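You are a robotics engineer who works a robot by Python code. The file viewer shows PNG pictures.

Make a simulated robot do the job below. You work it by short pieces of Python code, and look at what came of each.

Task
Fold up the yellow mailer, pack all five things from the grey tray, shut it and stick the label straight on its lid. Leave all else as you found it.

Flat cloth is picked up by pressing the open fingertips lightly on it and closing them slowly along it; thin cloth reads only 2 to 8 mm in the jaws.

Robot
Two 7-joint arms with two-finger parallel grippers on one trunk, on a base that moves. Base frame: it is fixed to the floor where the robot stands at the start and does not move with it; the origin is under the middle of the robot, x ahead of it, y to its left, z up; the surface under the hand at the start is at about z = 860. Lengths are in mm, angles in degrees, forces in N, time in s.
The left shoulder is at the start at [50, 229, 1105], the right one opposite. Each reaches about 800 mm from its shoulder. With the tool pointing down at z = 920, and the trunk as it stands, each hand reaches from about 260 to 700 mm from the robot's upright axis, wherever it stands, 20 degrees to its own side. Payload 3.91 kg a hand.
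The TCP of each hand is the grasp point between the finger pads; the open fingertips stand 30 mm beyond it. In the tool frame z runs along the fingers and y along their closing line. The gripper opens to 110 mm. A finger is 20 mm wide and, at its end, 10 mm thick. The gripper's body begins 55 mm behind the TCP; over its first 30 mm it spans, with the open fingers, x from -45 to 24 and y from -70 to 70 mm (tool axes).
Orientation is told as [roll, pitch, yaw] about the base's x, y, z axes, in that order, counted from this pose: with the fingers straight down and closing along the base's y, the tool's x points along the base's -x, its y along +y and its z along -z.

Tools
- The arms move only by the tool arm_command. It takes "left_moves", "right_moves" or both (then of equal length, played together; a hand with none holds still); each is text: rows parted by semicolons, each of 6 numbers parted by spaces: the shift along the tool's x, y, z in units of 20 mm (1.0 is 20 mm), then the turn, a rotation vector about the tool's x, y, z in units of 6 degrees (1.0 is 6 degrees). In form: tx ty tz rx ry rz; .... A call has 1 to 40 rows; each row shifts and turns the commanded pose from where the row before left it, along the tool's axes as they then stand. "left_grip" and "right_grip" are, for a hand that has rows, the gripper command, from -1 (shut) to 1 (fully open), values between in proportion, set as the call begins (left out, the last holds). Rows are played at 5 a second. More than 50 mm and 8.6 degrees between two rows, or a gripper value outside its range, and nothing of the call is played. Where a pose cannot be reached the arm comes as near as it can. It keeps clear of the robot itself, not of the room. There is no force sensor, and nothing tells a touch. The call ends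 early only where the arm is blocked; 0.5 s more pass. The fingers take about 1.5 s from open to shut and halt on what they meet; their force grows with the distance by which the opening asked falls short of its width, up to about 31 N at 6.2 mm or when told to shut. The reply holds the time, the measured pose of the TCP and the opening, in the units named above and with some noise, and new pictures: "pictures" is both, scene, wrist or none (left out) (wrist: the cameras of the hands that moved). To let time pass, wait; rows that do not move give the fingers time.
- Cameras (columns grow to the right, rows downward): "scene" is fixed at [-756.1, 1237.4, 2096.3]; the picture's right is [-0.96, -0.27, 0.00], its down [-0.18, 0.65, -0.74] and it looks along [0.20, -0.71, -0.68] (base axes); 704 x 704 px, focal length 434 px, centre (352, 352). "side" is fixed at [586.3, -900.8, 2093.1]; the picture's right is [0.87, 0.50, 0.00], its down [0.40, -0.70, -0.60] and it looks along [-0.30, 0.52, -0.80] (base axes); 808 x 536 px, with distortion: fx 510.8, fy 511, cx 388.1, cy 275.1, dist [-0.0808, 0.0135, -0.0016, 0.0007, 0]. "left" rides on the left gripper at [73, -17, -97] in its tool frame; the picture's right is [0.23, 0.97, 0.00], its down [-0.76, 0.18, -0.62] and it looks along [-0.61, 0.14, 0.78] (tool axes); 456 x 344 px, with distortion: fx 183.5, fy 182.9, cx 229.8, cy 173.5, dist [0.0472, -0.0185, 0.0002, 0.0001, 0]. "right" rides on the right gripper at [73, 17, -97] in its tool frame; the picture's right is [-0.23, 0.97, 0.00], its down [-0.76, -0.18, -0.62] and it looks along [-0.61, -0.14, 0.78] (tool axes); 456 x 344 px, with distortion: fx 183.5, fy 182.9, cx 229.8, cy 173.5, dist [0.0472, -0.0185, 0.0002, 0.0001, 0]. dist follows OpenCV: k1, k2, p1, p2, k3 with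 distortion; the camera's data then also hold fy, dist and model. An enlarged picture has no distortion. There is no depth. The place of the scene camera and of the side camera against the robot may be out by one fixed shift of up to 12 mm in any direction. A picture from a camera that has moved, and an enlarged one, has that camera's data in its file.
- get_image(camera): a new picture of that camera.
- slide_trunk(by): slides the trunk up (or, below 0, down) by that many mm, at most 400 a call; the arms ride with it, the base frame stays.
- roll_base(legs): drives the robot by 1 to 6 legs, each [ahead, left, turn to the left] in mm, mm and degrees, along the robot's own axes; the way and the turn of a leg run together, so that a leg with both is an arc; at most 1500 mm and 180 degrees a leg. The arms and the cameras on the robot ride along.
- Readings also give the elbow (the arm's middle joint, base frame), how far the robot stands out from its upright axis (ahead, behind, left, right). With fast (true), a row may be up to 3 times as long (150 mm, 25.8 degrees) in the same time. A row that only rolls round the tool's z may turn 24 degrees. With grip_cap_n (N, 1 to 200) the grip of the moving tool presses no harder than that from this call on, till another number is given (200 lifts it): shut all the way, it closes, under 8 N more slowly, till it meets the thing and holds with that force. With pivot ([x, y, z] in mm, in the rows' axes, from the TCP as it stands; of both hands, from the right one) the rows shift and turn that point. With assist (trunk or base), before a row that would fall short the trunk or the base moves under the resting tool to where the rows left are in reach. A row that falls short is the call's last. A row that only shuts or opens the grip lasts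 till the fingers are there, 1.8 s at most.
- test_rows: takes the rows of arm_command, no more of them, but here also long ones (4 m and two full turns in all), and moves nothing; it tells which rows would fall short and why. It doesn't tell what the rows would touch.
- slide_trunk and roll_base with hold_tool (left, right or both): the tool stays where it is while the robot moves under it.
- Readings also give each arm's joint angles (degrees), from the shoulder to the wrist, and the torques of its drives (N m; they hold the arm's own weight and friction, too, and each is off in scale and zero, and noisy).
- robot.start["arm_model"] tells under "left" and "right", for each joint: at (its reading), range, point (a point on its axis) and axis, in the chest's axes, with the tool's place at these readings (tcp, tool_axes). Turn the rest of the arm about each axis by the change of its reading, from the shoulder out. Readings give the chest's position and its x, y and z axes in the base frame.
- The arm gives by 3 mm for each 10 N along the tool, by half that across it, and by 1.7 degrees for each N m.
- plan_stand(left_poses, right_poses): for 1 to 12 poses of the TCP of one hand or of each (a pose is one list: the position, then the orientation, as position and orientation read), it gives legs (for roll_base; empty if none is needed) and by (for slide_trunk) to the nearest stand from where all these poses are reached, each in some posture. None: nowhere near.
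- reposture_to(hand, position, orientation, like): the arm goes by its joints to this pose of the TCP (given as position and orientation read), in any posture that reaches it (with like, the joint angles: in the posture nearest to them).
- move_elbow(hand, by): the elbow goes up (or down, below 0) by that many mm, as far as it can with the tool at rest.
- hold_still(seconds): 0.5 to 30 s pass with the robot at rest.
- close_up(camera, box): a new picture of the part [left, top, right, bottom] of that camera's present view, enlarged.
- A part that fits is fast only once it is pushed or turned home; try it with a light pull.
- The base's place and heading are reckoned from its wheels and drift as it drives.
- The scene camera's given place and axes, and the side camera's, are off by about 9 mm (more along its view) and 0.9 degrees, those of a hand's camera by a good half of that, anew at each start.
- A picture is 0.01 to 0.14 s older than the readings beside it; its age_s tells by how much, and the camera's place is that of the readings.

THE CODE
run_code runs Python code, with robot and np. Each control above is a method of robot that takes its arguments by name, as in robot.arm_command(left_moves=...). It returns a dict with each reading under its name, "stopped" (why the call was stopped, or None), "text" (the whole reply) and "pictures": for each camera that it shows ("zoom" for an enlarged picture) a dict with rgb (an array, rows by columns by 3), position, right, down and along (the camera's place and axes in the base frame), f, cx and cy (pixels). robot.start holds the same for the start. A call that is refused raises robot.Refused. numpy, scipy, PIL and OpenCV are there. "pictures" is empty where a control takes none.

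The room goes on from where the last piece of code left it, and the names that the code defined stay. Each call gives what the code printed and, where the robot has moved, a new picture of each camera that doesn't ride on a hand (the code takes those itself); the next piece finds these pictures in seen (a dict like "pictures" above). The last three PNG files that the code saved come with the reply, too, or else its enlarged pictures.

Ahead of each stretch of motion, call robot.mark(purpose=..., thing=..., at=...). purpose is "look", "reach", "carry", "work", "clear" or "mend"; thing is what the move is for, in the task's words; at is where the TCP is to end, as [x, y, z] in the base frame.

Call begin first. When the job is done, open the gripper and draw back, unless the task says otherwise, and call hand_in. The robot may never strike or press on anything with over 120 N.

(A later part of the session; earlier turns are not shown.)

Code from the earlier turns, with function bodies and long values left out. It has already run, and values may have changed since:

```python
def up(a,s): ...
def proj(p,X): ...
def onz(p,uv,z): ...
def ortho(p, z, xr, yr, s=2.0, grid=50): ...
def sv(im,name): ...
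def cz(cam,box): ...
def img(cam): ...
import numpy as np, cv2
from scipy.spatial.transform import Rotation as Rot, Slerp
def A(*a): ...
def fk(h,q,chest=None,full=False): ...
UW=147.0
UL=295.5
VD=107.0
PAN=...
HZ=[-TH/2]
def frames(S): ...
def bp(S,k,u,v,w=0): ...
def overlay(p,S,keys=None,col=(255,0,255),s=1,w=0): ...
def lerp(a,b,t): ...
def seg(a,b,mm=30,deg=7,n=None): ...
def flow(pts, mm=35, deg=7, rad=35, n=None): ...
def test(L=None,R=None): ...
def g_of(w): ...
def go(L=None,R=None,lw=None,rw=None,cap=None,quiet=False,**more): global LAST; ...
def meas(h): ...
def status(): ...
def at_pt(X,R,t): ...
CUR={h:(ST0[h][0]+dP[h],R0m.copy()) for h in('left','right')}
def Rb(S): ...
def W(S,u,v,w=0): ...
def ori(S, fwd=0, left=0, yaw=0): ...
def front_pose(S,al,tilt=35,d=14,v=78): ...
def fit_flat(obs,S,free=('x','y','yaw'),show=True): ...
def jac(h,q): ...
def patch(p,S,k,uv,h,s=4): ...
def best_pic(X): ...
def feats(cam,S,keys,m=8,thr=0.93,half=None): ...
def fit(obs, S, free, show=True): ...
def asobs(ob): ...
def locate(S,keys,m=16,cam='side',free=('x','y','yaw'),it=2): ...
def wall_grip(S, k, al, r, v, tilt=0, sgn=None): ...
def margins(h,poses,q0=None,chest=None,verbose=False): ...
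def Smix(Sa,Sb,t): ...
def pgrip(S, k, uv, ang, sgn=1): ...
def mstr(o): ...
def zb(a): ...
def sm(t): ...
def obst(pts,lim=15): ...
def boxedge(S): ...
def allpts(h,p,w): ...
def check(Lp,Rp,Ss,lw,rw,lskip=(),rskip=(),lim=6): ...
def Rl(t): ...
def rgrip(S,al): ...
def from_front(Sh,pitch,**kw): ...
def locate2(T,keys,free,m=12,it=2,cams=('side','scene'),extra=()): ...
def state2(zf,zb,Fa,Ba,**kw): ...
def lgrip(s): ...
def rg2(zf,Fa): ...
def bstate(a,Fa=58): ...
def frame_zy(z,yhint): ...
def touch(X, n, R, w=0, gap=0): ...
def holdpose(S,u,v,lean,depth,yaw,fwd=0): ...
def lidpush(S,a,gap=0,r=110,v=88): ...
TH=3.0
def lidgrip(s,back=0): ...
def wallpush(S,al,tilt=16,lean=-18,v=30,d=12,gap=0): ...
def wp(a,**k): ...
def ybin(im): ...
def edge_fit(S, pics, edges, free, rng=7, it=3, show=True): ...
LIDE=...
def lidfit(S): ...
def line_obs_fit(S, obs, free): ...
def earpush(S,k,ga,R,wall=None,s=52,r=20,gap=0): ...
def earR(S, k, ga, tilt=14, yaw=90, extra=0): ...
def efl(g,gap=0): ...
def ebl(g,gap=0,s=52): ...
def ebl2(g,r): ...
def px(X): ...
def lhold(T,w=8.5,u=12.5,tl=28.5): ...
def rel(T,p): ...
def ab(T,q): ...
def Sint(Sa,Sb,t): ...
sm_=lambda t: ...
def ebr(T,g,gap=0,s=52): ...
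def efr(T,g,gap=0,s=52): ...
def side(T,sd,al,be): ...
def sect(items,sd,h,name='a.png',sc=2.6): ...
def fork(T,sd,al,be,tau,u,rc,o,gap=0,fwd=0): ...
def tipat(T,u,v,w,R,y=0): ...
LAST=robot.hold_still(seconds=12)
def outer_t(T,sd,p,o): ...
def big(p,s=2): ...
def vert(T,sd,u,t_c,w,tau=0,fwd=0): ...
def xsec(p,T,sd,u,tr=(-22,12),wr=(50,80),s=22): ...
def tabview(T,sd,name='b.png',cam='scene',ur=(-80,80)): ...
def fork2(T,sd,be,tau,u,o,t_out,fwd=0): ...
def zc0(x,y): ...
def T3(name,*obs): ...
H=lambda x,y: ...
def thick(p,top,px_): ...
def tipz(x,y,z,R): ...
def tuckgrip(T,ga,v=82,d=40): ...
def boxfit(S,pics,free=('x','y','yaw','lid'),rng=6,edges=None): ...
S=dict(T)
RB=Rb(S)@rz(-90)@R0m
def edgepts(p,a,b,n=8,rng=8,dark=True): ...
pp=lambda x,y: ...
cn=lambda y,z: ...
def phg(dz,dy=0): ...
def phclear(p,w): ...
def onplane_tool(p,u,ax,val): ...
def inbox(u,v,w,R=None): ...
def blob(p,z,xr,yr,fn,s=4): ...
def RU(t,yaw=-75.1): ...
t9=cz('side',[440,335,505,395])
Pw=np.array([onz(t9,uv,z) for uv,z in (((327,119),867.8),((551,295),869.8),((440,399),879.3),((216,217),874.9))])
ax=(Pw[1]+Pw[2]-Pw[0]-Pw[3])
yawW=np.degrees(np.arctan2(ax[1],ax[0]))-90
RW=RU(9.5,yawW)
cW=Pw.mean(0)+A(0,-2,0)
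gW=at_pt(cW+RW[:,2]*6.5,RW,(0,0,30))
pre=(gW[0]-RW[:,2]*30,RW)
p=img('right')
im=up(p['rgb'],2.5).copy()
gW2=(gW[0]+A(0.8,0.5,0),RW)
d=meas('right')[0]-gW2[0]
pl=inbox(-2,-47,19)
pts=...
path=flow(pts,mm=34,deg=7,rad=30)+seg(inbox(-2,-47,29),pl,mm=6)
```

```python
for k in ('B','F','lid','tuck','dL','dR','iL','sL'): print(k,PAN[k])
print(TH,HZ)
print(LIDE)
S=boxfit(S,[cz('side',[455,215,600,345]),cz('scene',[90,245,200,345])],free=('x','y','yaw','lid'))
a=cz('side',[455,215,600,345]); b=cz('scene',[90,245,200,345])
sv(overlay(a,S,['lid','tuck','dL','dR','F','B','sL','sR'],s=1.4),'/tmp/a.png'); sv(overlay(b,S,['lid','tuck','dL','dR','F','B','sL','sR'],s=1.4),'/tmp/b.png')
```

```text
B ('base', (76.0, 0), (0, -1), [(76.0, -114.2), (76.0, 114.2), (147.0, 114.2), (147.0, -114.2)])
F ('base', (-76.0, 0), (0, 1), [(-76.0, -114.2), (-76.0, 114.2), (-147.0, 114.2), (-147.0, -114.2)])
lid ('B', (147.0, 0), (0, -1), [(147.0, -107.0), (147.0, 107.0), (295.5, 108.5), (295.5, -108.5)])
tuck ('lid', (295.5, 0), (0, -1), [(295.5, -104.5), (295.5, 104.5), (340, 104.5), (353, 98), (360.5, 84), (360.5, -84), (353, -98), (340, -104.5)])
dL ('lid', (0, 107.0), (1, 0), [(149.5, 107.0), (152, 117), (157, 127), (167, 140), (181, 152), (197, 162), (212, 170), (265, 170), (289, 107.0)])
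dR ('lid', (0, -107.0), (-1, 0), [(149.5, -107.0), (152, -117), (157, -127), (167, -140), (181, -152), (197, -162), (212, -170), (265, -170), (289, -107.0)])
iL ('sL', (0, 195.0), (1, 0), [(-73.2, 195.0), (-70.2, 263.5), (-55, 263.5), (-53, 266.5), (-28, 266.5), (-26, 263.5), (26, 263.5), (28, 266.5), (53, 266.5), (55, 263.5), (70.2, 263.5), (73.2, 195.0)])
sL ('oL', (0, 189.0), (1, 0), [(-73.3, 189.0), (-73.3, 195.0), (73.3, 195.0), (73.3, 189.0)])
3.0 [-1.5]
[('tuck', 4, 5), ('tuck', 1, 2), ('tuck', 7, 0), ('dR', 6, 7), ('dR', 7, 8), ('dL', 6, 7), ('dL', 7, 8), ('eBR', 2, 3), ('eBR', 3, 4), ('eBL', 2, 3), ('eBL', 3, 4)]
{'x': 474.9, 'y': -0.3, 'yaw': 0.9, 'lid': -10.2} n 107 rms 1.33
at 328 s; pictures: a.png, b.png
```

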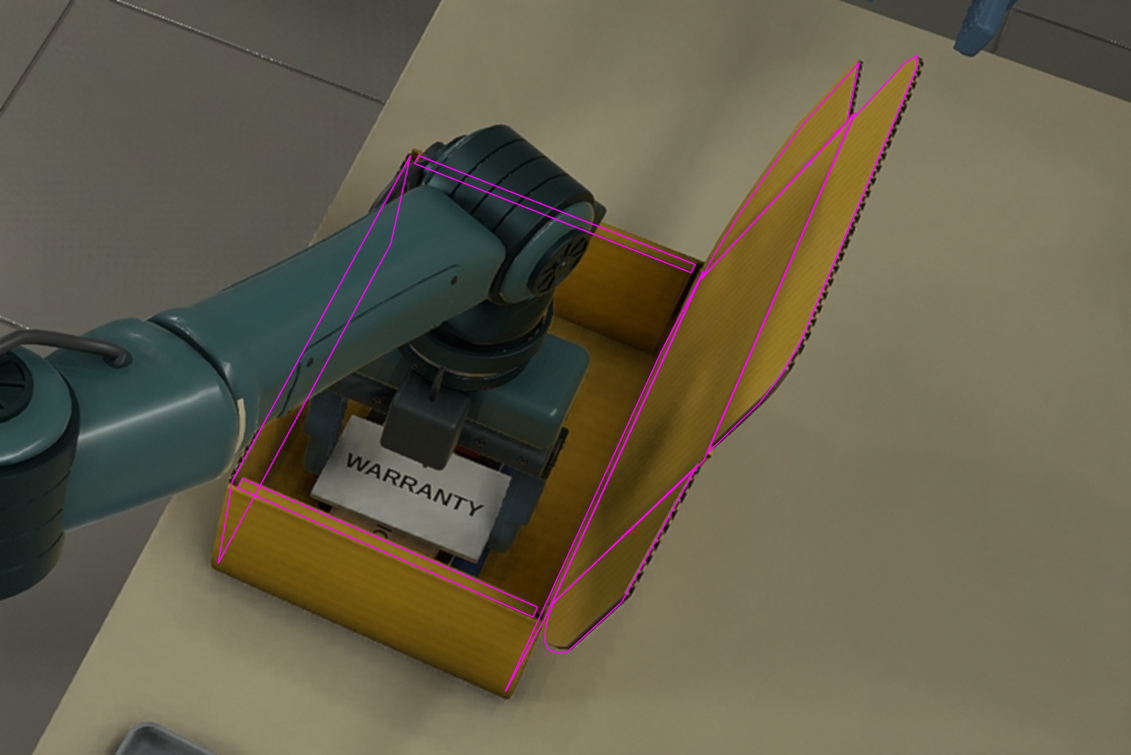

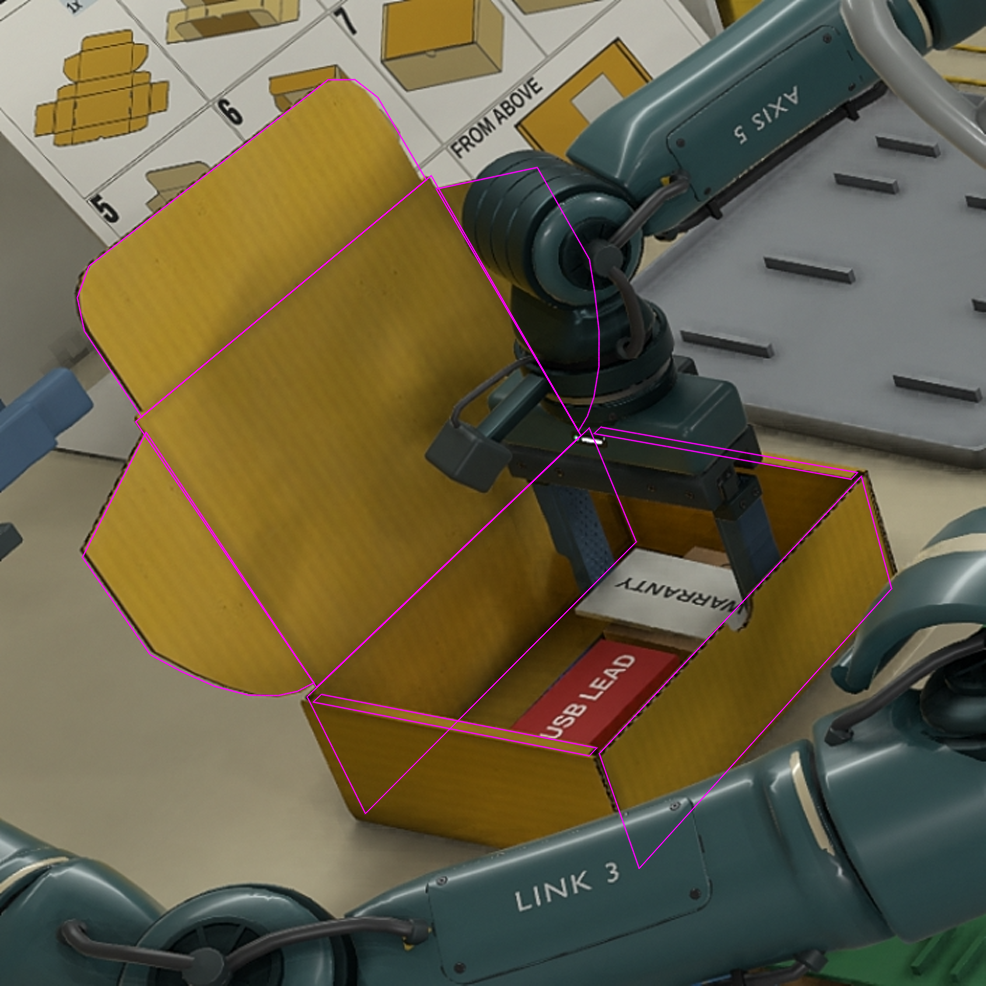

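```python
S.update(x=474.2,y=-0.6,yaw=1.1,lid=-10.4)
def lam(T,l): return dict(T,lid=180-l-T['B'])
def dustgrip(T,sd,s=100,d=38,psi=40,back=0):
    k='dL' if sd>0 else 'dR'; ang=np.degrees(np.arctan2(-sd*np.sin(np.radians(psi)),-np.cos(np.radians(psi))))
    for sg in (1,-1):
        P,R=pgrip(T,k,(UW+s,sd*(VD+d)),ang,sg)
        if R[:,0]@frames(T)[k][0][:,0]>0: return (P-R[:,2]*back,R)
L0=180-S['B']-S['lid']; print(L0)
St=[dict(S,tuck=g) for g in np.arange(0,131,10)]
Lp=[tuckgrip(S,T['tuck']) for T in St]
o=margins('left',Lp); print(mstr(o))
far=(A(400,-300,1100),RB)
check(Lp,[far],St,3,40,lskip=('tuck',))
qL=margins('left',Lp+Lp[::-1][:8])[1]; print(qL.round())
seq=[(L0,0),(L0,20),(L0-3,40),(L0-8,60),(88,80),(80,95),(70,95),(60,95),(50,95),(42,95),(35,95)]
for psi in (35,40,46):
  for ch in (None,):
    Ts=[dict(lam(S,l),dL=a,dR=a,tuck=57) for l,a in seq]
    Lp=[dustgrip(T,1,psi=psi) for T in Ts]; Rp=[dustgrip(T,-1,psi=psi) for T in Ts]
    print(psi,'L',mstr(margins('left',Lp,qL))); print(psi,'R',mstr(margins('right',Rp)))
    check(Lp,Rp,Ts,3,3,lskip=('dL',),rskip=('dR',),lim=8)
for p in Lp: print(p[0].round(),p[1][:,2].round(2),p[1][:,0].round(2))
```

```text
103.47895468772343
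0/j6:46 0/j6:47 0/j6:47 0/j6:48 0/j6:49 0/j6:49 0/j6:49 0/j7:47 0/j7:38 0/j7:28 0/j7:18 0/j7:8 0/j7:1 4/j7:1 | [  47.    3.    9.   78.  -90.   99. -171.]
10 [('l', [('body', 'dL', 3.5)], [])]
11 [('l', [('body', 'dL', -1.4)], [])]
12 [('l', [('body', 'dL', -1.4)], [])]
13 [('l', [('body', 'dL', -1.5)], [])]
[ 53.   4.   9.  75. -90.  99. -98.]
35 L 0/j6:1 0/j6:6 0/j6:10 0/j6:8 0/j6:2 0/j6:1 0/j6:2 0/j5:1 0/j5:1 0/j5:1 7/j6:1 | [ 116.   -4. -146.  135. -156.  114.  164.]
35 R 0/j6:14 0/j6:29 0/j6:41 0/j4:41 0/j4:28 0/j4:22 0/j4:12 0/j4:6 0/j5:1 0/j5:1 7/j3:1 | [ 114.    1. -146.  136. -163.  114.  159.]
5 [('l', [('body', 'tuck', 6.2)], []), ('r', [('body', 'tuck', 6.2)], [])]
6 [('l', [('body', 'tuck', 6.2)], []), ('r', [('body', 'tuck', 6.2)], [])]
7 [('l', [('body', 'tuck', 6.2)], []), ('r', [('body', 'tuck', 6.2)], [])]
8 [('l', [('body', 'tuck', 6.2)], []), ('r', [('body', 'tuck', 6.2)], [])]
9 [('l', [('body', 'tuck', 6.2)], []), ('r', [('body', 'tuck', 6.2)], [])]
10 [('l', [('body', 'tuck', 6.2)], []), ('r', [('body', 'tuck', 6.2)], [])]
40 L 0/j6:1 0/j6:7 0/j6:10 0/j6:8 0/j6:1 0/j6:1 0/j6:2 0/j5:1 0/j5:1 0/j6:1 22/j6:1 | [ 117.   -7. -146.  133. -153.  114.  166.]
40 R 0/j6:16 0/j6:33 0/j6:46 0/j4:36 0/j4:24 0/j4:19 0/j4:10 0/j5:4 0/j5:1 0/j5:1 22/j6:1 | [ 114.    0. -146.  134. -163.  114.  159.]
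46 L 0/j6:1 0/j6:7 0/j6:10 0/j6:8 0/j6:2 0/j6:1 0/j5:1 0/j5:1 0/j5:1 13/j6:1 39/j6:1 | [ 119.  -13. -146.  131. -145.  114.  171.]
46 R 0/j6:19 0/j6:38 0/j4:49 0/j4:32 0/j4:20 0/j4:15 0/j4:8 0/j5:1 0/j5:1 13/j6:1 40/j3:1 | [ 114.   -1. -146.  132. -163.  114.  159.]
10 [('l', [('f-', 'F', 4.5), ('f-', 'oL', 3.7), ('f-', 'sL', 3.1), ('f-', 'iL', 4.7), ('f-', 'eFL', 7.0), ('f+', 'F', 5.6)], []), ('r', [('f-', 'F', 5.6), ('f+', 'F', 4.5), ('f+', 'oR', 3.7), ('f+', 'sR', 3.1), ('f+', 'iR', 4.7), ('f+', 'eFR', 7.0)], [])]
[ 579.  168. 1049.] [-0.15 -0.72 -0.68] [ 0.18 -0.69  0.7 ]
[ 559.  164. 1054.] [ 0.09 -0.67 -0.73] [ 0.41 -0.64  0.64]
[ 535.  153. 1057.] [ 0.34 -0.54 -0.77] [ 0.58 -0.52  0.63]
[ 512.  137. 1057.] [ 0.56 -0.35 -0.75] [ 0.67 -0.33  0.66]
[ 489.  117. 1050.] [ 0.73 -0.11 -0.67] [ 0.66 -0.11  0.74]
[ 473.  101. 1040.] [ 0.82  0.08 -0.56] [0.56 0.07 0.83]
[ 455.  101. 1025.] [ 0.91  0.08 -0.41] [0.4  0.07 0.91]
[ 440.  101. 1006.] [ 0.97  0.08 -0.24] [0.24 0.07 0.97]
[429. 100. 986.] [ 0.99  0.08 -0.07] [0.07 0.06 1.  ]
[423. 100. 968.] [0.99 0.08 0.07] [-0.07  0.06  1.  ]
[419. 100. 952.] [0.98 0.08 0.19] [-0.19  0.06  0.98]
at 328 s; pictures: none, as the robot has not moved
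```

```python
seq=[(L0,0),(L0,20),(L0-3,40),(L0-8,60),(88,80),(80,95),(70,95),(60,95),(50,95),(45,95),(40,95)]
qR0=np.array(LAST['right_joint angles'],float)
for dx,dz in ((0,-60),(0,60),(-60,0),(-100,0),(-100,-50),(-140,0),(-140,-50)):
    ch=A(dx,0.5,1104+dz); print('---',dx,dz)
    St=[dict(S,tuck=g) for g in np.arange(0,106,15)]
    Lp=[tuckgrip(S,T['tuck'],v=88) for T in St]
    o=margins('left',Lp,chest=ch); print('T1',mstr(o))
    psi=36
    Ts=[dict(lam(S,l),dL=a,dR=a,tuck=50) for l,a in seq]
    Lp=[dustgrip(T,1,psi=psi) for T in Ts]; Rp=[dustgrip(T,-1,psi=psi) for T in Ts]
    qL=A(90,40,-90,70,-60,60,-60)
    print(psi,'L',mstr(margins('left',Lp,qL,chest=ch))); print(psi,'R',mstr(margins('right',Rp,chest=ch)))
print(robot.start['arm_model']['left']['range'])
```

```text
--- 0 -60
T1 0/j6:44 0/j6:45 0/j6:46 0/j6:47 0/j6:48 0/j6:48 0/j7:35 0/j7:20 | [  64.   36.  -38.   78.  -44.   68. -152.]
36 L 0/j6:12 0/j6:27 0/j6:39 0/j6:44 0/j4:32 0/j4:25 0/j4:15 0/j4:7 0/j4:3 0/j4:2 0/j5:1 | [ 115.   18. -127.  141. -163.  112.  136.]
36 R 0/j6:7 0/j6:23 0/j6:35 0/j6:40 0/j4:33 0/j4:25 0/j4:15 0/j4:7 0/j4:2 0/j5:1 0/j5:1 | [ 120.   17. -132.  142. -163.  108.  140.]
--- 0 60
T1 0/j6:44 0/j6:46 0/j6:47 0/j6:47 0/j6:48 0/j7:35 0/j7:20 0/j7:5 | [  51.   35.  -38.   75.  -43.   69. -166.]
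36 L 0/j6:25 0/j6:40 0/j3:49 0/j4:35 0/j4:24 0/j4:20 0/j4:12 0/j5:3 0/j5:1 0/j5:1 7/j6:1 | [ 105.    0. -146.  130. -163.  114.  159.]
36 R 0/j6:20 0/j6:36 0/j6:48 0/j4:37 0/j4:25 0/j4:20 0/j4:12 0/j5:1 0/j5:1 3/j3:1 13/j3:1 | [ 106.    0. -146.  130. -163.  114.  158.]
--- -60 0
T1 0/j4:18 0/j4:30 0/j6:35 0/j6:37 0/j6:39 0/j7:35 0/j7:20 0/j7:5 | [  68.   28.  -44.   55.  -41.   76. -166.]
36 L 16/j4:5 0/j6:26 0/j6:41 0/j6:48 0/j4:40 0/j4:34 0/j4:24 0/j5:13 0/j5:1 0/j5:1 0/j5:1 | [ 117.    6. -144.  127. -163.  100.  152.]
36 R 24/j4:5 0/j6:24 0/j6:41 0/j6:49 0/j4:41 0/j4:34 0/j4:24 0/j5:11 0/j5:1 0/j5:1 5/j3:1 | [ 119.    5. -146.  128. -163.   97.  154.]
--- -100 0
T1 26/j4:5 18/j4:5 11/j4:5 4/j4:5 0/j4:15 0/j4:24 0/j7:13 0/j7:1 | [  74.   15.  -29.   31.  -58.   88. -171.]
36 L 45/j4:5 6/j4:5 0/j6:38 0/j6:48 0/j6:46 0/j6:38 0/j5:28 0/j5:12 0/j5:1 0/j5:1 1/j3:1 | [ 118.    6. -146.  120. -163.   92.  152.]
36 R 52/j4:5 13/j4:5 0/j6:37 0/j6:48 0/j6:47 0/j6:40 0/j5:28 0/j5:10 0/j5:1 0/j5:1 9/j5:1 | [ 119.    6. -146.  120. -163.   90.  151.]
--- -100 -50
T1 28/j4:5 20/j4:5 13/j4:5 6/j4:5 0/j4:10 0/j4:23 0/j7:18 0/j7:3 | [  81.   19.  -44.   31.  -43.   85. -169.]
36 L 52/j4:5 14/j4:5 0/j6:32 0/j6:42 0/j6:42 0/j6:36 0/j4:34 0/j5:20 0/j5:3 0/j5:1 0/j5:1 | [ 122.   14. -138.  124. -163.   90.  141.]
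36 R 60/j4:5 21/j4:5 0/j6:33 0/j6:46 0/j3:41 0/j3:39 0/j4:34 0/j5:22 0/j5:4 0/j5:1 0/j5:1 | [ 127.   11. -144.  124. -163.   86.  148.]
--- -140 0
T1 55/j4:5 47/j4:5 40/j4:5 33/j4:5 27/j4:5 23/j4:5 20/j4:5 24/j7:1 | [  77.    7.    1.   22.  -90.   92. -171.]
36 L 74/j4:5 34/j4:5 0/j4:30 0/j6:48 0/j3:46 0/j6:44 0/j5:30 0/j5:13 0/j5:1 0/j5:1 4/j3:1 | [ 117.    6. -146.  112. -163.   85.  150.]
36 R 81/j4:5 42/j4:5 0/j4:21 0/j6:46 0/j6:48 0/j6:42 0/j5:27 0/j5:10 0/j5:1 1/j3:1 12/j3:1 | [ 118.    7. -146.  112. -163.   83.  149.]
--- -140 -50
T1 57/j4:5 49/j4:5 42/j4:5 35/j4:5 28/j4:5 24/j4:5 20/j4:5 21/j7:1 | [  85.    7.    0.   15.  -89.   92. -171.]
36 L 80/j4:5 42/j4:5 0/j4:16 0/j6:42 0/j6:44 0/j6:40 0/j5:36 0/j5:19 0/j5:2 0/j5:1 0/j5:1 | [ 122.   13. -141.  116. -163.   83.  142.]
36 R 88/j4:5 49/j4:5 4/j4:5 0/j6:45 0/j3:41 0/j3:38 0/j3:36 0/j5:21 0/j5:4 0/j5:1 1/j3:1 | [ 126.    9. -146.  116. -163.   79.  148.]
[[-66.0, 170.0], [-23.0, 147.0], [-147.0, 147.0], [2.0, 144.0], [-164.0, 164.0], [-115.0, 115.0], [-172.0, 172.0]]
at 328 s; pictures: none, as the robot has not moved
```

```python
import time
AM=robot.start['arm_model']
print(AM['left'])
print(fk('left',np.array(LAST['left_joint angles'],float),full=True))
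print(LAST['chest position'],LAST.get('left_elbow'))
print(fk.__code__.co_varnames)
```

```text
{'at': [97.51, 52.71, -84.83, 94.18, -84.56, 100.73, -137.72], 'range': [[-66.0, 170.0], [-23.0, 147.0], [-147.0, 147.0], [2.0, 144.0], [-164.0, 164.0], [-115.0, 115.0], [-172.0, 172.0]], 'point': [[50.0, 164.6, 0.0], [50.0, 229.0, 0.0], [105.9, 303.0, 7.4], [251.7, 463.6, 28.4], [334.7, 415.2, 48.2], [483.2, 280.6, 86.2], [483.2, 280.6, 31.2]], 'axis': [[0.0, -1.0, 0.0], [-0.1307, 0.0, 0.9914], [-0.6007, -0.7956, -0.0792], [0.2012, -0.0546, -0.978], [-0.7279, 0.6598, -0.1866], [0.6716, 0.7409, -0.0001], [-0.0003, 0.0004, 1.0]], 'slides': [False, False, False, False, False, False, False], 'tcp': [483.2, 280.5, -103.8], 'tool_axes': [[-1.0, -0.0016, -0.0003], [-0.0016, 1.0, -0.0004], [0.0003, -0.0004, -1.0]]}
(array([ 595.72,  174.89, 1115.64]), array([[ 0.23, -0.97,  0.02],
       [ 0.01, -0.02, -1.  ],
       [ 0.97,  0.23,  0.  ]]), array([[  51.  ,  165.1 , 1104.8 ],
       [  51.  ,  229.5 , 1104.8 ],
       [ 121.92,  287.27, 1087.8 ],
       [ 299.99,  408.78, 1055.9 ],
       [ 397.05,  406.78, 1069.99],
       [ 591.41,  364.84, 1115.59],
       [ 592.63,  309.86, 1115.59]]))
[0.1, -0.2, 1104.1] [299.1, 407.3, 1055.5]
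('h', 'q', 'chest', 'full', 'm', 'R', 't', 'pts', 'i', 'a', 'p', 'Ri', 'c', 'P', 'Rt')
at 328 s; pictures: none, as the robot has not moved
```

```python
def _rot(a,t):
    c,s=np.cos(t),np.sin(t); K=np.array([[0,-a[2],a[1]],[a[2],0,-a[0]],[-a[1],a[0],0]]); return np.eye(3)+s*K+(1-c)*K@K
_M={h:(np.array(AM[h]['axis'])/np.linalg.norm(AM[h]['axis'],axis=1)[:,None],np.array(AM[h]['point']),np.array(AM[h]['at']),np.array(AM[h]['tcp']),np.array(AM[h]['tool_axes']).T,np.array(AM[h]['range'])) for h in ('left','right')}
def fkj(h,q,ch):
    ax,pt,at,tcp,ta,_=_M[h]; R=np.eye(3); t=np.zeros(3); As=[]; Ps=[]
    for i in range(7):
        As.append(R@ax[i]); Ps.append(R@pt[i]+t); Ri=_rot(ax[i],np.radians(q[i]-at[i])); t=t+R@(pt[i]-Ri@pt[i]); R=R@Ri
    P=R@tcp+t; As=np.array(As); Ps=np.array(Ps)
    return P+ch,R@ta,np.vstack([np.cross(As,P-Ps).T,As.T*200]),Ps+ch
def ik3(h,P,R,q,ch,it=40):
    q=np.array(q,float); f=[0,1,3,4,5,6]
    for i in range(it):
        p,r,J,Ps=fkj(h,q,ch); e=np.r_[P-p,Rot.from_matrix(R@r.T).as_rotvec()*200]
        if np.linalg.norm(e)<0.3: break
        J=J[:,f]; d=np.degrees(np.linalg.solve(J.T@J+np.eye(6)*30,J.T@e)); d*=min(1,25/np.abs(d).max()); q[f]+=d
    w=lambda x:(x+180)%360-180
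    q[4]=w(q[4]); q[6]=w(q[6]); q[5]=w(q[5])
    return q,np.linalg.norm(e),Ps[3]
def sweep(h,pose,ch,q3s=range(-140,61,20),seed=(80,40,0,90,-60,60,0)):
    rg=_M[h][5]; out=[]; q=np.array(seed,float)
    for q3 in q3s:
        q[2]=q3; q2,e,el=ik3(h,*pose,q,ch)
        if e>1: out.append(None); continue
        q=q2.copy(); 
        if q2[5]<0: q2[4]=(q2[4]+360)%360-180; q2[5]*=-1; q2[6]=(q2[6]+360)%360-180
        out.append((q2,el))
    return out
def show(h,poses,ch,q3s=range(-140,61,20)):
    rg=_M[h][5]; print('   q3: ',list(q3s))
    for n,p in enumerate(poses):
        s=''
        for o in sweep(h,p,ch,q3s):
            if o is None: s+='      --       |'; continue
            q=o[0]; ok=(np.minimum(q-rg[:,0],rg[:,1]-q)[[0,1,3,5]]>2).all()
            s+=('%4d%5d%5d%s|'%(q[4],q[5],q[6],' ' if ok else 'x'))
        print(n,s)
Ts=[dict(lam(S,l),dL=a,dR=a,tuck=50) for l,a in seq]
Lp=[dustgrip(T,1,psi=36) for T in Ts]
for dx in (0,-80):
    print(dx); show('left',Lp,A(dx,0,1104))
```

```text
0
   q3:  [-140, -120, -100, -80, -60, -40, -20, 0, 20, 40, 60]
0   -6   86  -76 | -24   88  -68 | -40   92  -62 | -56   98  -57 | -72  104  -54 | -89  112  -52 |-108  120  -54x|-130  128  -59x|-157  133  -69x| 174  135  -81x| 148  132  -92x|
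1  -15   66  -52 | -33   71  -42 | -48   77  -34 | -62   85  -29 | -75   94  -26 | -90  104  -24 |-108  116  -27x|-132  128  -35x|-162  136  -51x| 165  136  -70x| 139  131  -84x|
2  -31   49  -21 | -51   57   -9 | -64   66   -2 | -75   76    0 | -86   87    2 | -99  100    1 |-116  115   -3x|-143  129  -18x|-179  136  -43x| 149  131  -64x| 128  123  -77x|
3  -58   39   23 | -75   53   31 | -85   65   33 | -93   76   33 |-102   88   31 |-114  102   27 |-133  119   15x|-168  132  -11x| 153  128  -42x| 131  118  -59x| 119  108  -66x|
4  -87   40   75 | -98   58   74 |-105   73   70 |-112   86   66 |-121   99   59 |-136  113   47x|-165  126   20x| 151  122  -19x| 127  106  -39x| 117   94  -47x| 113   87  -50x|
5 -102   46  111 |-110   69  104 |-117   85   96 |-126   99   88 |-139  112   75 |-162  123   52x| 155  121   11x| 122   92  -22x| 112   74  -31x| 109   68  -33x| 108   65  -34x|
6 -122   55  134 |-126   77  117 |-133   92  105 |-143  104   92 |-157  113   74x| 178  118   44x| 139  100   -2x|      --       | 122   43  -50x| 122   47  -45x| 121   49  -44x|
7 -136   71  149 |-143   91  126 |-153  102  108 |-165  109   89 | 179  111   67 | 157  105   35 |      --       |      --       |      --       | 158   32  -79x| 151   35  -68x|
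8 -147   92  156 |-163  106  126 |-178  110  103 | 168  108   82 | 155  101   61 | 142   84   33 |      --       |      --       |      --       |-154   38 -121x|-162   35 -106x|
9 -153  103  155 |-175  112  122 | 168  111   99 | 155  105   79 | 144   94   60 | 136   73   35 |      --       |      --       |      --       |-140   46 -129x|-144   41 -119x|
10 -162  113  152x| 171  116  118x| 155  110   96 | 144  100   79 | 135   86   62 | 129   63   41 |      --       |      --       |      --       |-130   53 -132x|-131   47 -126x|
-80
   q3:  [-140, -120, -100, -80, -60, -40, -20, 0, 20, 40, 60]
0       --       |      --       |      --       |      --       |      --       |      --       |      --       |      --       |      --       |      --       |      --       |
1   -8   84  -59 | -27   86  -55 | -46   89  -50 | -64   93  -48 | -82   98  -46 |-101  103  -46 |-121  108  -48 |-143  112  -52 |-165  114  -58x| 172  115  -64x| 150  113  -69x|
2  -21   57  -32 | -42   63  -22 | -60   70  -16 | -75   78  -12 | -90   88  -11 |-106   98  -13 |-125  108  -18 |-149  117  -28x|-175  120  -41x| 159  119  -55x| 138  113  -65x|
3  -46   41    7 | -67   52   17 | -81   63   20 | -93   74   21 |-105   86   19 |-120   98   14 |-140  110    3 |-166  118  -13x| 164  118  -33x| 143  111  -47x| 127  103  -56x|
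4  -79   38   60 | -94   54   61 |-104   68   59 |-114   80   54 |-125   92   47 |-140  104   36 |-164  114   17x| 165  114   -7x| 141  104  -27x| 127   94  -37x| 118   85  -43x|
5  -99   45   98 |-110   64   92 |-119   78   85 |-129   90   77 |-142  101   65 |-161  110   48 | 169  112   21 | 141  100   -4x| 125   85  -19x| 117   74  -25x| 112   67  -29x|
6 -122   52  121 |-128   69  107 |-136   82   95 |-145   92   83 |-157  100   68 |-175  105   47 | 159  101   16 | 136   82  -12x| 127   66  -27x| 124   57  -34x| 122   53  -38x|
7 -140   65  136 |-146   79  116 |-154   88  101 |-163   94   85 |-174   97   68 | 169   96   44 | 150   84   12 | 139   59  -24x| 140   46  -43x| 142   42  -50x| 143   40  -54x|
8 -154   82  143 |-164   90  120 |-174   94  102 | 175   94   85 | 165   91   67 | 154   83   44 | 145   63   10 | 158   38  -45x| 172   34  -73x| 175   33  -79x| 177   33  -82x|
9 -161   90  144 |-174   95  120 | 174   95  102 | 165   92   85 | 156   86   68 | 147   75   46 | 144   53   12 | 173   32  -56x|-168   33  -88x|-164   33  -94x|-163   34  -97x|
10 -168   98  144 | 175   99  120 | 164   96  102 | 154   90   86 | 146   81   70 | 140   67   50 | 141   43   15 |-171   27  -66x|-150   33 -100x|-147   36 -107x|-146   37 -110x|
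at 328 s; pictures: none, as the robot has not moved
```

```python
for l0,psi,s_,d_ in ((L0,27,95,41),(95,27,95,41),(90,27,95,41),(90,24,95,42)):
    seq=[(l0,0),(l0,20),(l0-2,40),(l0-5,60),(82,80),(76,95),(68,95),(60,95),(52,95),(46,95),(41,95),(36,95)]
    Ts=[dict(lam(S,l),dL=a,dR=a,tuck=50) for l,a in seq]
    Lp=[dustgrip(T,1,s_,d_,psi) for T in Ts]; Rp=[dustgrip(T,-1,s_,d_,psi) for T in Ts]
    print('---',l0,psi)
    qL=A(90,40,-90,70,-60,60,-60)
    print('L',mstr(margins('left',[dustgrip(Ts[0],1,s_,d_,psi,back=45)]+Lp,qL))); print('R',mstr(margins('right',[dustgrip(Ts[0],-1,s_,d_,psi,back=45)]+Rp)))
    check(Lp,Rp,Ts,3,3,lskip=('dL',),rskip=('dR',),lim=9)
show('left',Lp,A(0,0,1104),range(-140,-39,20))
```

```text
--- 103.47895468772343 27
L 0/j6:8 0/j6:15 0/j6:27 0/j6:36 0/j6:40 0/j4:26 0/j4:22 0/j4:15 0/j4:9 0/j4:5 0/j4:4 0/j5:1 0/j5:1 | [ 111.   10. -138.  138. -163.  110.  148.]
R 0/j6:4 0/j6:12 0/j6:23 0/j6:32 0/j6:37 0/j4:27 0/j4:22 0/j4:15 0/j4:9 0/j4:5 0/j5:1 0/j5:1 0/j5:1 | [ 116.    8. -142.  138. -163.  106.  153.]
5 [('l', [('body', 'tuck', 5.0)], []), ('r', [('body', 'tuck', 5.0)], [])]
6 [('l', [('body', 'tuck', 5.0)], []), ('r', [('body', 'tuck', 5.0)], [])]
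7 [('l', [('body', 'tuck', 5.0)], []), ('r', [('body', 'tuck', 5.0)], [])]
8 [('l', [('body', 'tuck', 5.0)], []), ('r', [('body', 'tuck', 5.0)], [])]
9 [('l', [('body', 'tuck', 5.0)], []), ('r', [('body', 'tuck', 5.0)], [])]
10 [('l', [('body', 'tuck', 5.0)], []), ('r', [('body', 'tuck', 5.0)], [])]
11 [('l', [('body', 'tuck', 5.0)], []), ('r', [('body', 'tuck', 5.0)], [])]
--- 95 27
L 0/j6:20 0/j6:26 0/j6:36 0/j6:44 0/j4:37 0/j4:26 0/j4:22 0/j4:15 0/j4:9 0/j4:5 0/j4:4 0/j5:1 0/j5:1 | [ 111.   10. -138.  138. -163.  110.  148.]
R 0/j6:16 0/j6:22 0/j6:33 0/j6:41 0/j4:39 0/j4:27 0/j4:22 0/j4:15 0/j4:9 0/j4:5 0/j5:1 0/j5:1 0/j5:1 | [ 116.    8. -142.  138. -163.  106.  153.]
5 [('l', [('body', 'tuck', 5.0)], []), ('r', [('body', 'tuck', 5.0)], [])]
6 [('l', [('body', 'tuck', 5.0)], []), ('r', [('body', 'tuck', 5.0)], [])]
7 [('l', [('body', 'tuck', 5.0)], []), ('r', [('body', 'tuck', 5.0)], [])]
8 [('l', [('body', 'tuck', 5.0)], []), ('r', [('body', 'tuck', 5.0)], [])]
9 [('l', [('body', 'tuck', 5.0)], []), ('r', [('body', 'tuck', 5.0)], [])]
10 [('l', [('body', 'tuck', 5.0)], []), ('r', [('body', 'tuck', 5.0)], [])]
11 [('l', [('body', 'tuck', 5.0)], []), ('r', [('body', 'tuck', 5.0)], [])]
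--- 90 27
L 0/j6:25 0/j6:31 0/j6:41 0/j4:41 0/j4:31 0/j4:26 0/j4:22 0/j4:15 0/j4:9 0/j4:5 0/j4:4 0/j5:1 0/j5:1 | [ 111.   10. -138.  138. -163.  110.  148.]
R 0/j6:22 0/j6:28 0/j6:38 0/j4:43 0/j4:32 0/j4:27 0/j4:22 0/j4:15 0/j4:9 0/j4:5 0/j5:1 0/j5:1 0/j5:1 | [ 116.    8. -142.  138. -163.  106.  153.]
5 [('l', [('body', 'tuck', 5.0)], []), ('r', [('body', 'tuck', 5.0)], [])]
6 [('l', [('body', 'tuck', 5.0)], []), ('r', [('body', 'tuck', 5.0)], [])]
7 [('l', [('body', 'tuck', 5.0)], []), ('r', [('body', 'tuck', 5.0)], [])]
8 [('l', [('body', 'tuck', 5.0)], []), ('r', [('body', 'tuck', 5.0)], [])]
9 [('l', [('body', 'tuck', 5.0)], []), ('r', [('body', 'tuck', 5.0)], [])]
10 [('l', [('body', 'tuck', 5.0)], []), ('r', [('body', 'tuck', 5.0)], [])]
11 [('l', [('body', 'tuck', 5.0)], []), ('r', [('body', 'tuck', 5.0)], [])]
--- 90 24
L 0/j6:24 0/j6:30 0/j6:39 0/j4:43 0/j4:33 0/j4:28 0/j4:24 0/j4:16 0/j4:10 0/j4:6 0/j4:4 0/j5:2 0/j5:1 | [ 110.   14. -134.  138. -163.  108.  144.]
R 0/j6:21 0/j6:27 0/j6:36 0/j6:42 0/j4:35 0/j4:29 0/j4:24 0/j4:16 0/j4:10 0/j4:5 0/j4:4 0/j5:1 0/j5:1 | [ 115.   12. -139.  139. -163.  103.  149.]
5 [('l', [('body', 'tuck', 1.6)], []), ('r', [('body', 'tuck', 1.6)], [])]
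6 [('l', [('body', 'tuck', 1.6)], []), ('r', [('body', 'tuck', 1.6)], [])]
7 [('l', [('body', 'tuck', 1.6)], []), ('r', [('body', 'tuck', 1.6)], [])]
8 [('l', [('body', 'tuck', 1.6)], []), ('r', [('body', 'tuck', 1.6)], [])]
9 [('l', [('body', 'tuck', 1.6)], []), ('r', [('body', 'tuck', 1.6)], [])]
10 [('l', [('body', 'tuck', 1.6)], []), ('r', [('body', 'tuck', 1.6)], [])]
11 [('l', [('f-', 'sL', 8.5), ('body', 'tuck', 1.6)], []), ('r', [('f+', 'sR', 8.5), ('body', 'tuck', 1.6)], [])]
   q3:  [-140, -120, -100, -80, -60, -40]
0  -23   68  -70 | -41   74  -60 | -56   81  -53 | -69   90  -48 | -82  100  -46 | -97  111  -46 |
1  -32   56  -43 | -50   65  -32 | -63   74  -25 | -75   83  -22 | -86   94  -20 | -99  107  -21 |
2  -46   46   -9 | -64   58    0 | -75   69    4 | -85   80    6 | -94   91    6 |-106  105    4 |
3  -65   41   30 | -80   57   36 | -89   70   37 | -97   81   37 |-105   94   34 |-117  109   28 |
4  -77   42   67 | -90   61   69 | -99   76   68 |-107   89   65 |-117  103   59 |-132  118   48x|
5  -88   44   99 |-100   66   97 |-108   83   93 |-117   97   87 |-129  112   77 |-151  126   57x|
6 -107   47  120 |-114   70  109 |-120   86  101 |-129  100   91 |-141  113   78x|-165  124   52x|
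7 -123   55  137 |-127   78  120 |-134   93  107 |-143  104   93 |-157  114   75x| 177  119   45x|
8 -135   69  149 |-142   89  126 |-151  101  108 |-162  108   91 |-177  112   69 | 160  107   37 |
9 -142   81  154 |-153   98  127 |-165  106  107 |-177  109   87 | 167  107   64 | 150   95   34 |
10 -149   92  155 |-164  105  126 |-178  108  103 | 168  107   83 | 156  100   62 | 144   84   34 |
11 -156  103  154 |-176  110  122 | 168  109   99 | 156  103   81 | 146   93   62 | 138   73   37 |
at 328 s; pictures: none, as the robot has not moved
```

```python
PS,SS,DD=30,101,44
def dg(T,sd,back=0): return dustgrip(T,sd,SS,DD,PS,back)
def cfork(T,v,d=42,a=32,o=None,th=None):
    # front finger on the tuck's outer face, back finger on the lid's top
    X=bp(T,'tuck',UL+d,v,-TH); Y=bp(T,'lid',UL-a,v,-TH); c=(Y-X)@Rb(T); o0=np.hypot(c[0],c[2]); t0=np.degrees(np.arctan2(c[2],c[0]))
    o=o0 if o is None else o; t=t0 if th is None else th
    R=ori(T,t,0,-90); P=X-R@A(0,-o/2,30); n=-frames(T)['tuck'][0][:,2]
    e=min(0,(R@A(0,-10,0))@n)
    return (P-n*e,R),o0,t0
for l,g in ((46,52),(46,70),(46,85),(44,105),(30,105),(21,105)):
    p,o,t=cfork(dict(lam(S,l),tuck=g),-25); print(l,g,p[0].round(),round(o,1),round(t,1),p[1][:,1].round(2))
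LA=92
# T1
T1=[dict(lam(S,L0+(LA-L0)*min(1,g/70)),tuck=g) for g in np.linspace(0,105,16)]
Lt=[tuckgrip(T,T['tuck'],v=88) for T in T1]
TA=dict(lam(S,LA),tuck=52)
preR=dg(TA,-1,45); preL=dg(TA,1,45)
Rr=flow([CUR['right'],inbox(-2,-47,115),(preR[0]+A(-70,-15,-5),lerp((preR[0],RB),preR,0.7)[1]),preR],mm=35,deg=7,rad=40)
check(None,Rr,S,40,96)
check(Lt,[preR],T1,3,40,lskip=('tuck',))
back=[tuckgrip(TA,g,v=88) for g in (105,95,85,75,65,55)]
Ll=flow(back+[tuckgrip(TA,45,v=150),(preL[0]+A(-8,12,8),lerp(tuckgrip(TA,45),preL,0.8)[1]),preL],mm=30,deg=7.5,rad=25)
print(len(Rr),len(Ll)); check(Ll[6:],[dg(TA,-1)],TA,34,3,rskip=('dR',))
seq=[(LA,0),(LA,20),(LA-2,40),(LA-5,60),(82,80),(76,97),(68,97),(60,97),(52,97),(46,97)]
Ts=[dict(lam(S,l),dL=a,dR=a,tuck=52) for l,a in seq]
Lp=[dg(T,1) for T in Ts]; Rp=[dg(T,-1) for T in Ts]
check(Lp,Rp,Ts,3,3,lskip=('dL',),rskip=('dR',),lim=8)
Lall=Lt[::3]+[back[-1],tuckgrip(TA,45,v=150),preL]+Lp; Rall=Rr[::3]+[preR]+Rp
n=len(Lall); Rall=[Rall[0]]*(n-len(Rall))+Rall if len(Rall)<n else Rall[-n:]
print(mstr(margins('left',Lall))); print(mstr(margins('right',Rall)))
test(L=Lall,R=Rall)
```

```text
46 52 [ 450.  -26. 1055.] 68.0 -16.3 [ 0.96  0.02 -0.28]
46 70 [ 447.  -26. 1049.] 62.6 -5.7 [ 0.99  0.02 -0.1 ]
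46 85 [ 444.  -26. 1045.] 57.0 3.3 [1.   0.02 0.06]
44 105 [ 440.  -26. 1035.] 48.1 18.0 [0.95 0.02 0.31]
30 105 [ 418.  -27. 1004.] 48.1 32.0 [0.85 0.02 0.53]
21 105 [408. -27. 982.] 48.1 41.0 [0.75 0.01 0.66]
15 [('l', [('body', 'dL', 3.0)], [])]
10 18
5 [('l', [('body', 'tuck', 5.6)], []), ('r', [('body', 'tuck', 5.6)], [])]
6 [('l', [('body', 'tuck', 5.6)], []), ('r', [('body', 'tuck', 5.6)], [])]
7 [('l', [('body', 'tuck', 5.6)], []), ('r', [('body', 'tuck', 5.6)], [])]
8 [('l', [('body', 'tuck', 5.6)], []), ('r', [('body', 'tuck', 5.6)], [])]
9 [('l', [('body', 'tuck', 5.6)], []), ('r', [('body', 'tuck', 5.6)], [])]
0/j6:45 0/j6:48 0/j6:51 0/j7:47 0/j7:25 0/j7:5 0/j6:52 0/j6:44 0/j6:17 0/j6:22 0/j6:31 0/j6:37 0/j4:31 0/j4:23 0/j6:15 0/j4:13 0/j4:8 0/j5:3 0/j5:1 | [ 102.   24. -117.  139. -163.  109.  127.]
0/j6:33 0/j6:33 0/j6:33 0/j6:33 0/j6:33 0/j6:26 0/j6:24 0/j6:21 0/j6:21 0/j6:27 0/j6:38 0/j4:44 0/j4:32 0/j4:24 0/j4:20 0/j4:13 0/j4:7 0/j4:4 0/j5:1 | [ 106.   25. -122.  140. -163.  104.  129.]
every row is in reach
at 328 s; pictures: scene, side
```

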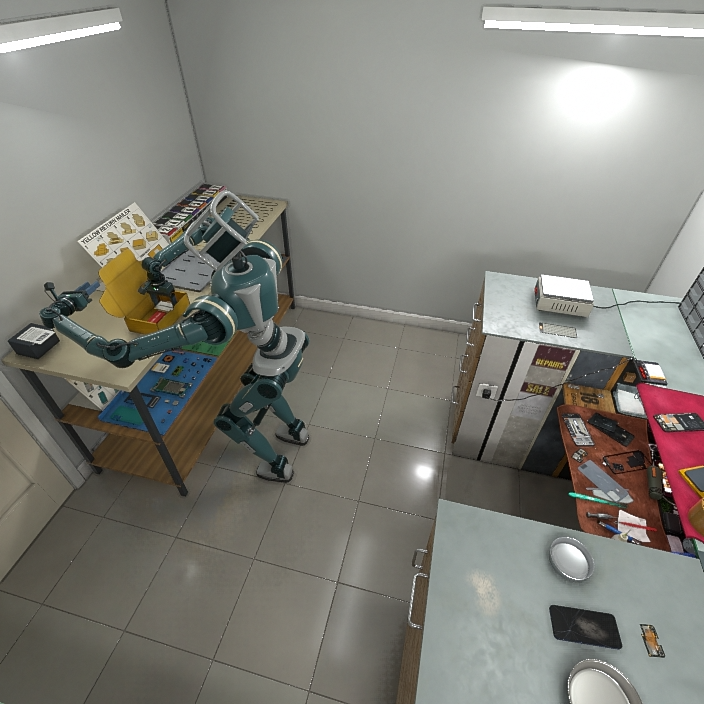

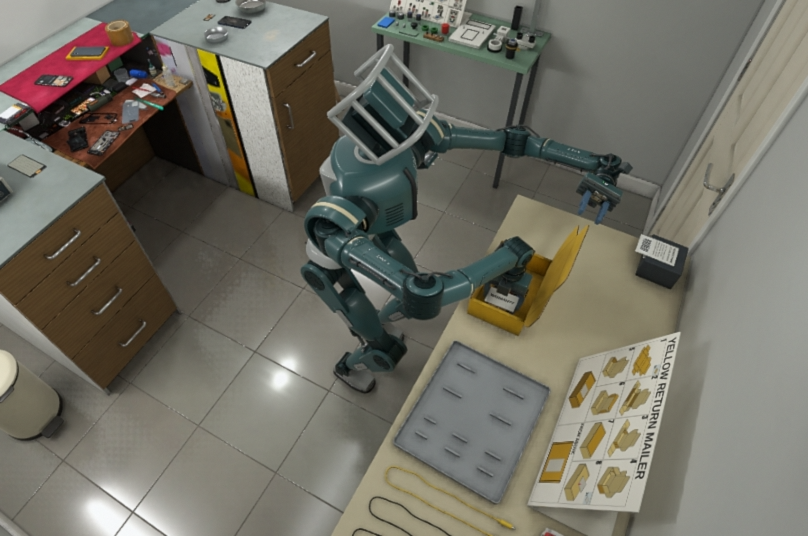

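```python
TE=Ts[-1]
qR=margins('right',Rall)[1]
for v in (-15,-30):
    fk1=[cfork(dict(TE,tuck=g),v,o=57,th=3.3)[0] for g in (52,60,70,78,85)]
    out=dg(TE,-1,50); out=(out[0]+A(0,-25,8),out[1])
    hov=(fk1[0][0]+A(0,0,18),fk1[0][1])
    mid=(A(385,-150,1080),lerp(out,hov,0.55)[1])
    tr=flow([dg(TE,-1),dg(TE,-1,28),out,mid,(hov[0]+A(0,-50,8),hov[1]),hov],mm=32,deg=8,rad=30)
    print(v,len(tr)); check([dg(TE,1)],tr,dict(TE,dR=90),3,24,lskip=('dL','tuck'),rskip=(),lim=5)
    check([dg(TE,1)],fk1,[dict(TE,tuck=g) for g in (52,60,70,78,85)],3,57,lskip=('dL',),rskip=(),lim=5)
    Tq=[dict(lam(TE,l),tuck=105,dL=90,dR=90) for l in (44,36,28,21)]
    fk2=[cfork(T,v)[0] for T in Tq]
    check([(A(400,300,1100),RB)],fk2,Tq,3,48,lim=8)
    print(mstr(margins('right',tr+fk1+fk2,qR)))
allR=Rr[::5]+[preR]+Rp[::2]+[Rp[-1]]+tr[2::3]+fk1[::2]+fk2
test(R=allR)
```

```text
-15 18
5 [('r', [('f-', 'tuck', 4.4)], [])]
0 [('r', [('f-', 'tuck', -0.0)], [])]
1 [('l', [('body', 'tuck', 4.8)], []), ('r', [('f-', 'tuck', 0.0)], [])]
2 [('l', [('f+', 'tuck', 3.5)], []), ('r', [('f-', 'tuck', -0.0), ('f+', 'lid', 2.8)], [])]
3 [('l', [('f+', 'tuck', 0.8)], []), ('r', [('f-', 'tuck', -0.0), ('f+', 'lid', 0.9)], [])]
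4 [('l', [('f-', 'tuck', 4.9), ('f+', 'tuck', -0.5)], []), ('r', [('f-', 'tuck', -0.0), ('f+', 'lid', 0.0)], [])]
0 [('r', [('f-', 'tuck', -0.0), ('f+', 'lid', -0.0)], [])]
1 [('r', [('f-', 'tuck', -0.0), ('f+', 'lid', -0.0)], [])]
2 [('r', [('f-', 'tuck', -0.0), ('f+', 'lid', -0.0)], [])]
3 [('r', [('f-', 'F', 6.9), ('f-', 'tuck', -0.0), ('f+', 'lid', -0.0)], [])]
10/j4:1 35/j4:1 46/j4:1 48/j4:1 43/j4:1 33/j4:1 21/j4:1 7/j4:1 0/j6:1 0/j6:1 0/j6:1 0/j6:1 0/j6:1 0/j6:1 0/j6:1 0/j6:1 0/j6:1 0/j6:2 0/j6:3 0/j6:4 0/j6:4 0/j6:5 0/j6:5 0/j6:10 0/j6:11 0/j6:12 0/j6:11 | [  90.   19.  -85.  126. -128.  103.    9.]
-30 17
4 [('r', [('f-', 'tuck', 4.6)], [])]
0 [('r', [('f-', 'tuck', -0.0)], [])]
1 [('l', [('body', 'tuck', 4.8)], []), ('r', [('f-', 'tuck', 0.0)], [])]
2 [('l', [('f+', 'tuck', 3.5)], []), ('r', [('f-', 'tuck', -0.0), ('f+', 'lid', 2.8)], [])]
3 [('l', [('f+', 'tuck', 0.8)], []), ('r', [('f-', 'tuck', -0.0), ('f+', 'lid', 0.9)], [])]
4 [('l', [('f-', 'tuck', 4.9), ('f+', 'tuck', -0.5)], []), ('r', [('f-', 'tuck', -0.0), ('f+', 'lid', 0.0)], [])]
0 [('r', [('f-', 'tuck', -0.0), ('f+', 'lid', -0.0)], [])]
1 [('r', [('f-', 'tuck', -0.0), ('f+', 'lid', -0.0)], [])]
2 [('r', [('f-', 'tuck', -0.0), ('f+', 'lid', -0.0)], [])]
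3 [('r', [('f-', 'F', 6.9), ('f-', 'tuck', -0.0), ('f+', 'lid', -0.0)], [])]
12/j4:1 37/j4:1 47/j4:1 48/j4:1 41/j4:1 29/j4:1 16/j4:1 0/j4:1 0/j6:1 0/j6:1 0/j6:1 0/j6:1 0/j6:1 0/j6:1 0/j6:1 0/j6:1 0/j6:2 0/j6:3 0/j6:4 0/j6:4 0/j6:5 0/j6:5 0/j6:10 0/j6:12 0/j6:12 0/j6:12 | [  89.   22.  -85.  128. -128.  103.    8.]
right hand would fall short: row 10, 11, 12, 13, 14 (row 10: joint 4 at its end (1 is at the shoulder); short by 50.0 mm and 9.0 degrees; another posture of the arm reaches the last pose; with assist the robot looks for a place from which the rows are in reach)
at 328 s; pictures: scene, side
```

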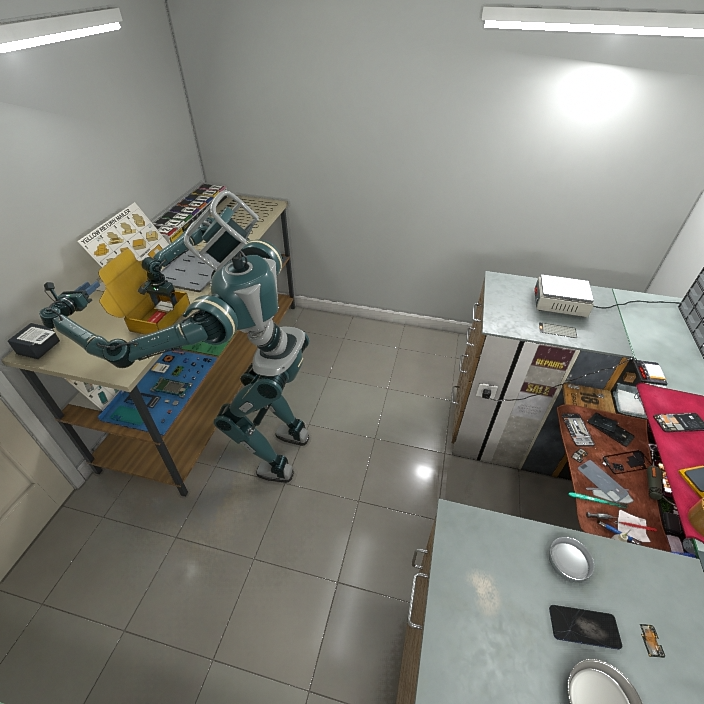

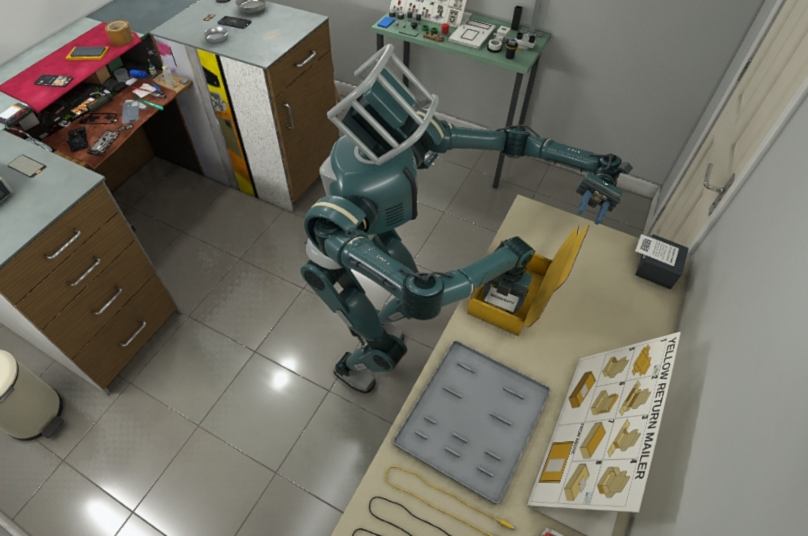

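```python
def sh(ps,dx): return [(p[0]+A(dx,0,0),p[1]) for p in ps]
def plan_close(S,LA=88,LE=46,v=-25):
    D={}
    L0=180-S['B']-S['lid']
    D['T1']=[dict(lam(S,L0+(LA-L0)*min(1,g/70)),tuck=g) for g in np.linspace(0,104,15)]
    D['Lt']=[tuckgrip(T,T['tuck'],v=89) for T in D['T1']]
    TA=D['TA']=dict(lam(S,LA),tuck=52)
    D['preR']=dg(TA,-1,42); D['preL']=dg(TA,1,42)
    seq=[(LA,0),(LA,20),(LA-1,40),(LA-3,60),(81,80),(76,97),(68,97),(60,97),(52,97),(LE,97)]
    D['Ts']=[dict(lam(S,l),dL=a,dR=a,tuck=52) for l,a in seq]
    D['Lp']=[dg(T,1) for T in D['Ts']]; D['Rp']=[dg(T,-1) for T in D['Ts']]
    TE=D['Ts'][-1]
    D['fk1']=[cfork(dict(TE,tuck=g),v,d=43,o=47,th=16)[0] for g in (52,62)]
    hov=(D['fk1'][0][0]+A(0,0,16),D['fk1'][0][1])
    o1=dg(TE,-1,30); out=(dg(TE,-1,40)[0]+A(0,-28,6),lerp(o1,hov,0.15)[1])
    mid=(A(hov[0][0]-40,-160,1055),lerp(o1,hov,0.62)[1])
    D['tr']=flow([dg(TE,-1),o1,out,mid,(hov[0]+A(0,-55,8),hov[1]),hov],mm=32,deg=8,rad=25)
    D['Tq']=[dict(lam(TE,l),tuck=105,dL=90,dR=90) for l in (42,35,28,21)]
    D['fk2']=[cfork(T,v,d=43,a=29)[0] for T in D['Tq']]
    D['Lout']=[dg(TE,1,30),(dg(TE,1,42)[0]+A(0,60,10),dg(TE,1)[1])]
    return D
D=plan_close(S)
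check([D['Lp'][-1]],D['tr']+D['fk1'],dict(D['Ts'][-1],dR=90),3,24,lskip=('dL','tuck'),lim=5)
for dx in (55,70,85):
    print('== dx',dx)
    Lall=sh([CUR['left']]+D['Lt'][::4]+[D['Lt'][-1],tuckgrip(D['TA'],55,v=89),tuckgrip(D['TA'],45,v=150),D['preL']]+D['Lp'][::2]+[D['Lp'][-1]]+D['Lout'],dx)
    Rall=[inbox(-2,-47,115)]+sh([D['preR']]+D['Rp'][::2]+[D['Rp'][-1]]+D['tr'][0::3]+D['fk1']+D['fk2'],dx)
    print(mstr(margins('left',Lall))); print(mstr(margins('right',Rall)))
    test(L=Lall); test(R=Rall)
```

```text
16 [('r', [('f-', 'tuck', 2.0)], [])]
17 [('r', [('f-', 'tuck', -1.4), ('f+', 'lid', 1.3), ('f+', 'tuck', -1.3)], [])]
== dx 55
0/j4:15 0/j4:26 0/j6:41 0/j7:43 0/j7:12 0/j7:1 0/j6:43 0/j6:35 0/j6:15 0/j6:20 0/j6:33 0/j6:22 0/j6:12 0/j5:1 0/j5:1 0/j5:2 4/j4:1 | [ 113.   36. -126.  143. -163.   97.  127.]
0/j6:26 0/j6:21 0/j6:26 0/j6:47 0/j4:35 0/j4:24 0/j5:3 0/j5:1 0/j5:2 0/j4:1 0/j4:6 0/j4:17 0/j3:31 0/j3:35 0/j3:34 0/j3:34 0/j3:30 0/j3:27 0/j3:25 0/j3:23 | [ 127.   12. -123.  120. -116.   64.   25.]
every row is in reach
every row is in reach
== dx 70
9/j4:5 4/j4:5 0/j6:38 0/j7:41 0/j7:10 0/j7:1 0/j6:38 0/j6:31 0/j6:12 0/j6:17 0/j6:29 0/j6:18 0/j6:11 0/j5:1 0/j5:1 0/j5:2 0/j5:1 | [ 115.   36. -128.  141. -163.   93.  127.]
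0/j6:26 0/j6:19 0/j6:24 0/j6:47 0/j4:38 0/j4:27 0/j5:3 0/j5:1 0/j5:2 0/j4:4 0/j4:9 0/j4:20 0/j3:30 0/j3:34 0/j3:33 0/j3:32 0/j3:29 0/j3:26 0/j3:24 0/j3:22 | [ 127.   12. -125.  117. -116.   62.   24.]
left hand would fall short: row 1, 2 (row 1: the arm is stretched; short by 15.0 mm and 0.0 degrees; another posture of the arm reaches the last pose; with assist the robot looks for a place from which the rows are in reach)
every row is in reach
== dx 85
20/j4:5 14/j4:5 0/j6:34 0/j7:39 0/j7:8 0/j7:1 0/j6:31 0/j6:24 0/j6:9 0/j6:13 0/j6:21 0/j6:12 0/j5:5 0/j5:1 0/j5:1 0/j5:2 0/j5:1 | [ 116.   36. -128.  138. -163.   91.  126.]
0/j6:26 0/j6:16 0/j6:22 0/j6:47 0/j6:41 0/j4:30 0/j5:3 0/j5:1 0/j5:2 0/j4:7 0/j3:10 0/j3:19 0/j3:29 0/j3:33 0/j3:32 0/j3:32 0/j3:28 0/j3:25 0/j3:22 0/j3:21 | [ 127.   11. -126.  114. -116.   60.   22.]
left hand would fall short: row 1, 2, 3 (row 1: the arm is stretched; short by 30.0 mm and 0.0 degrees; another posture of the arm reaches the last pose; with assist the robot looks for a place from which the rows are in reach)
every row is in reach
at 328 s; pictures: scene, side
```

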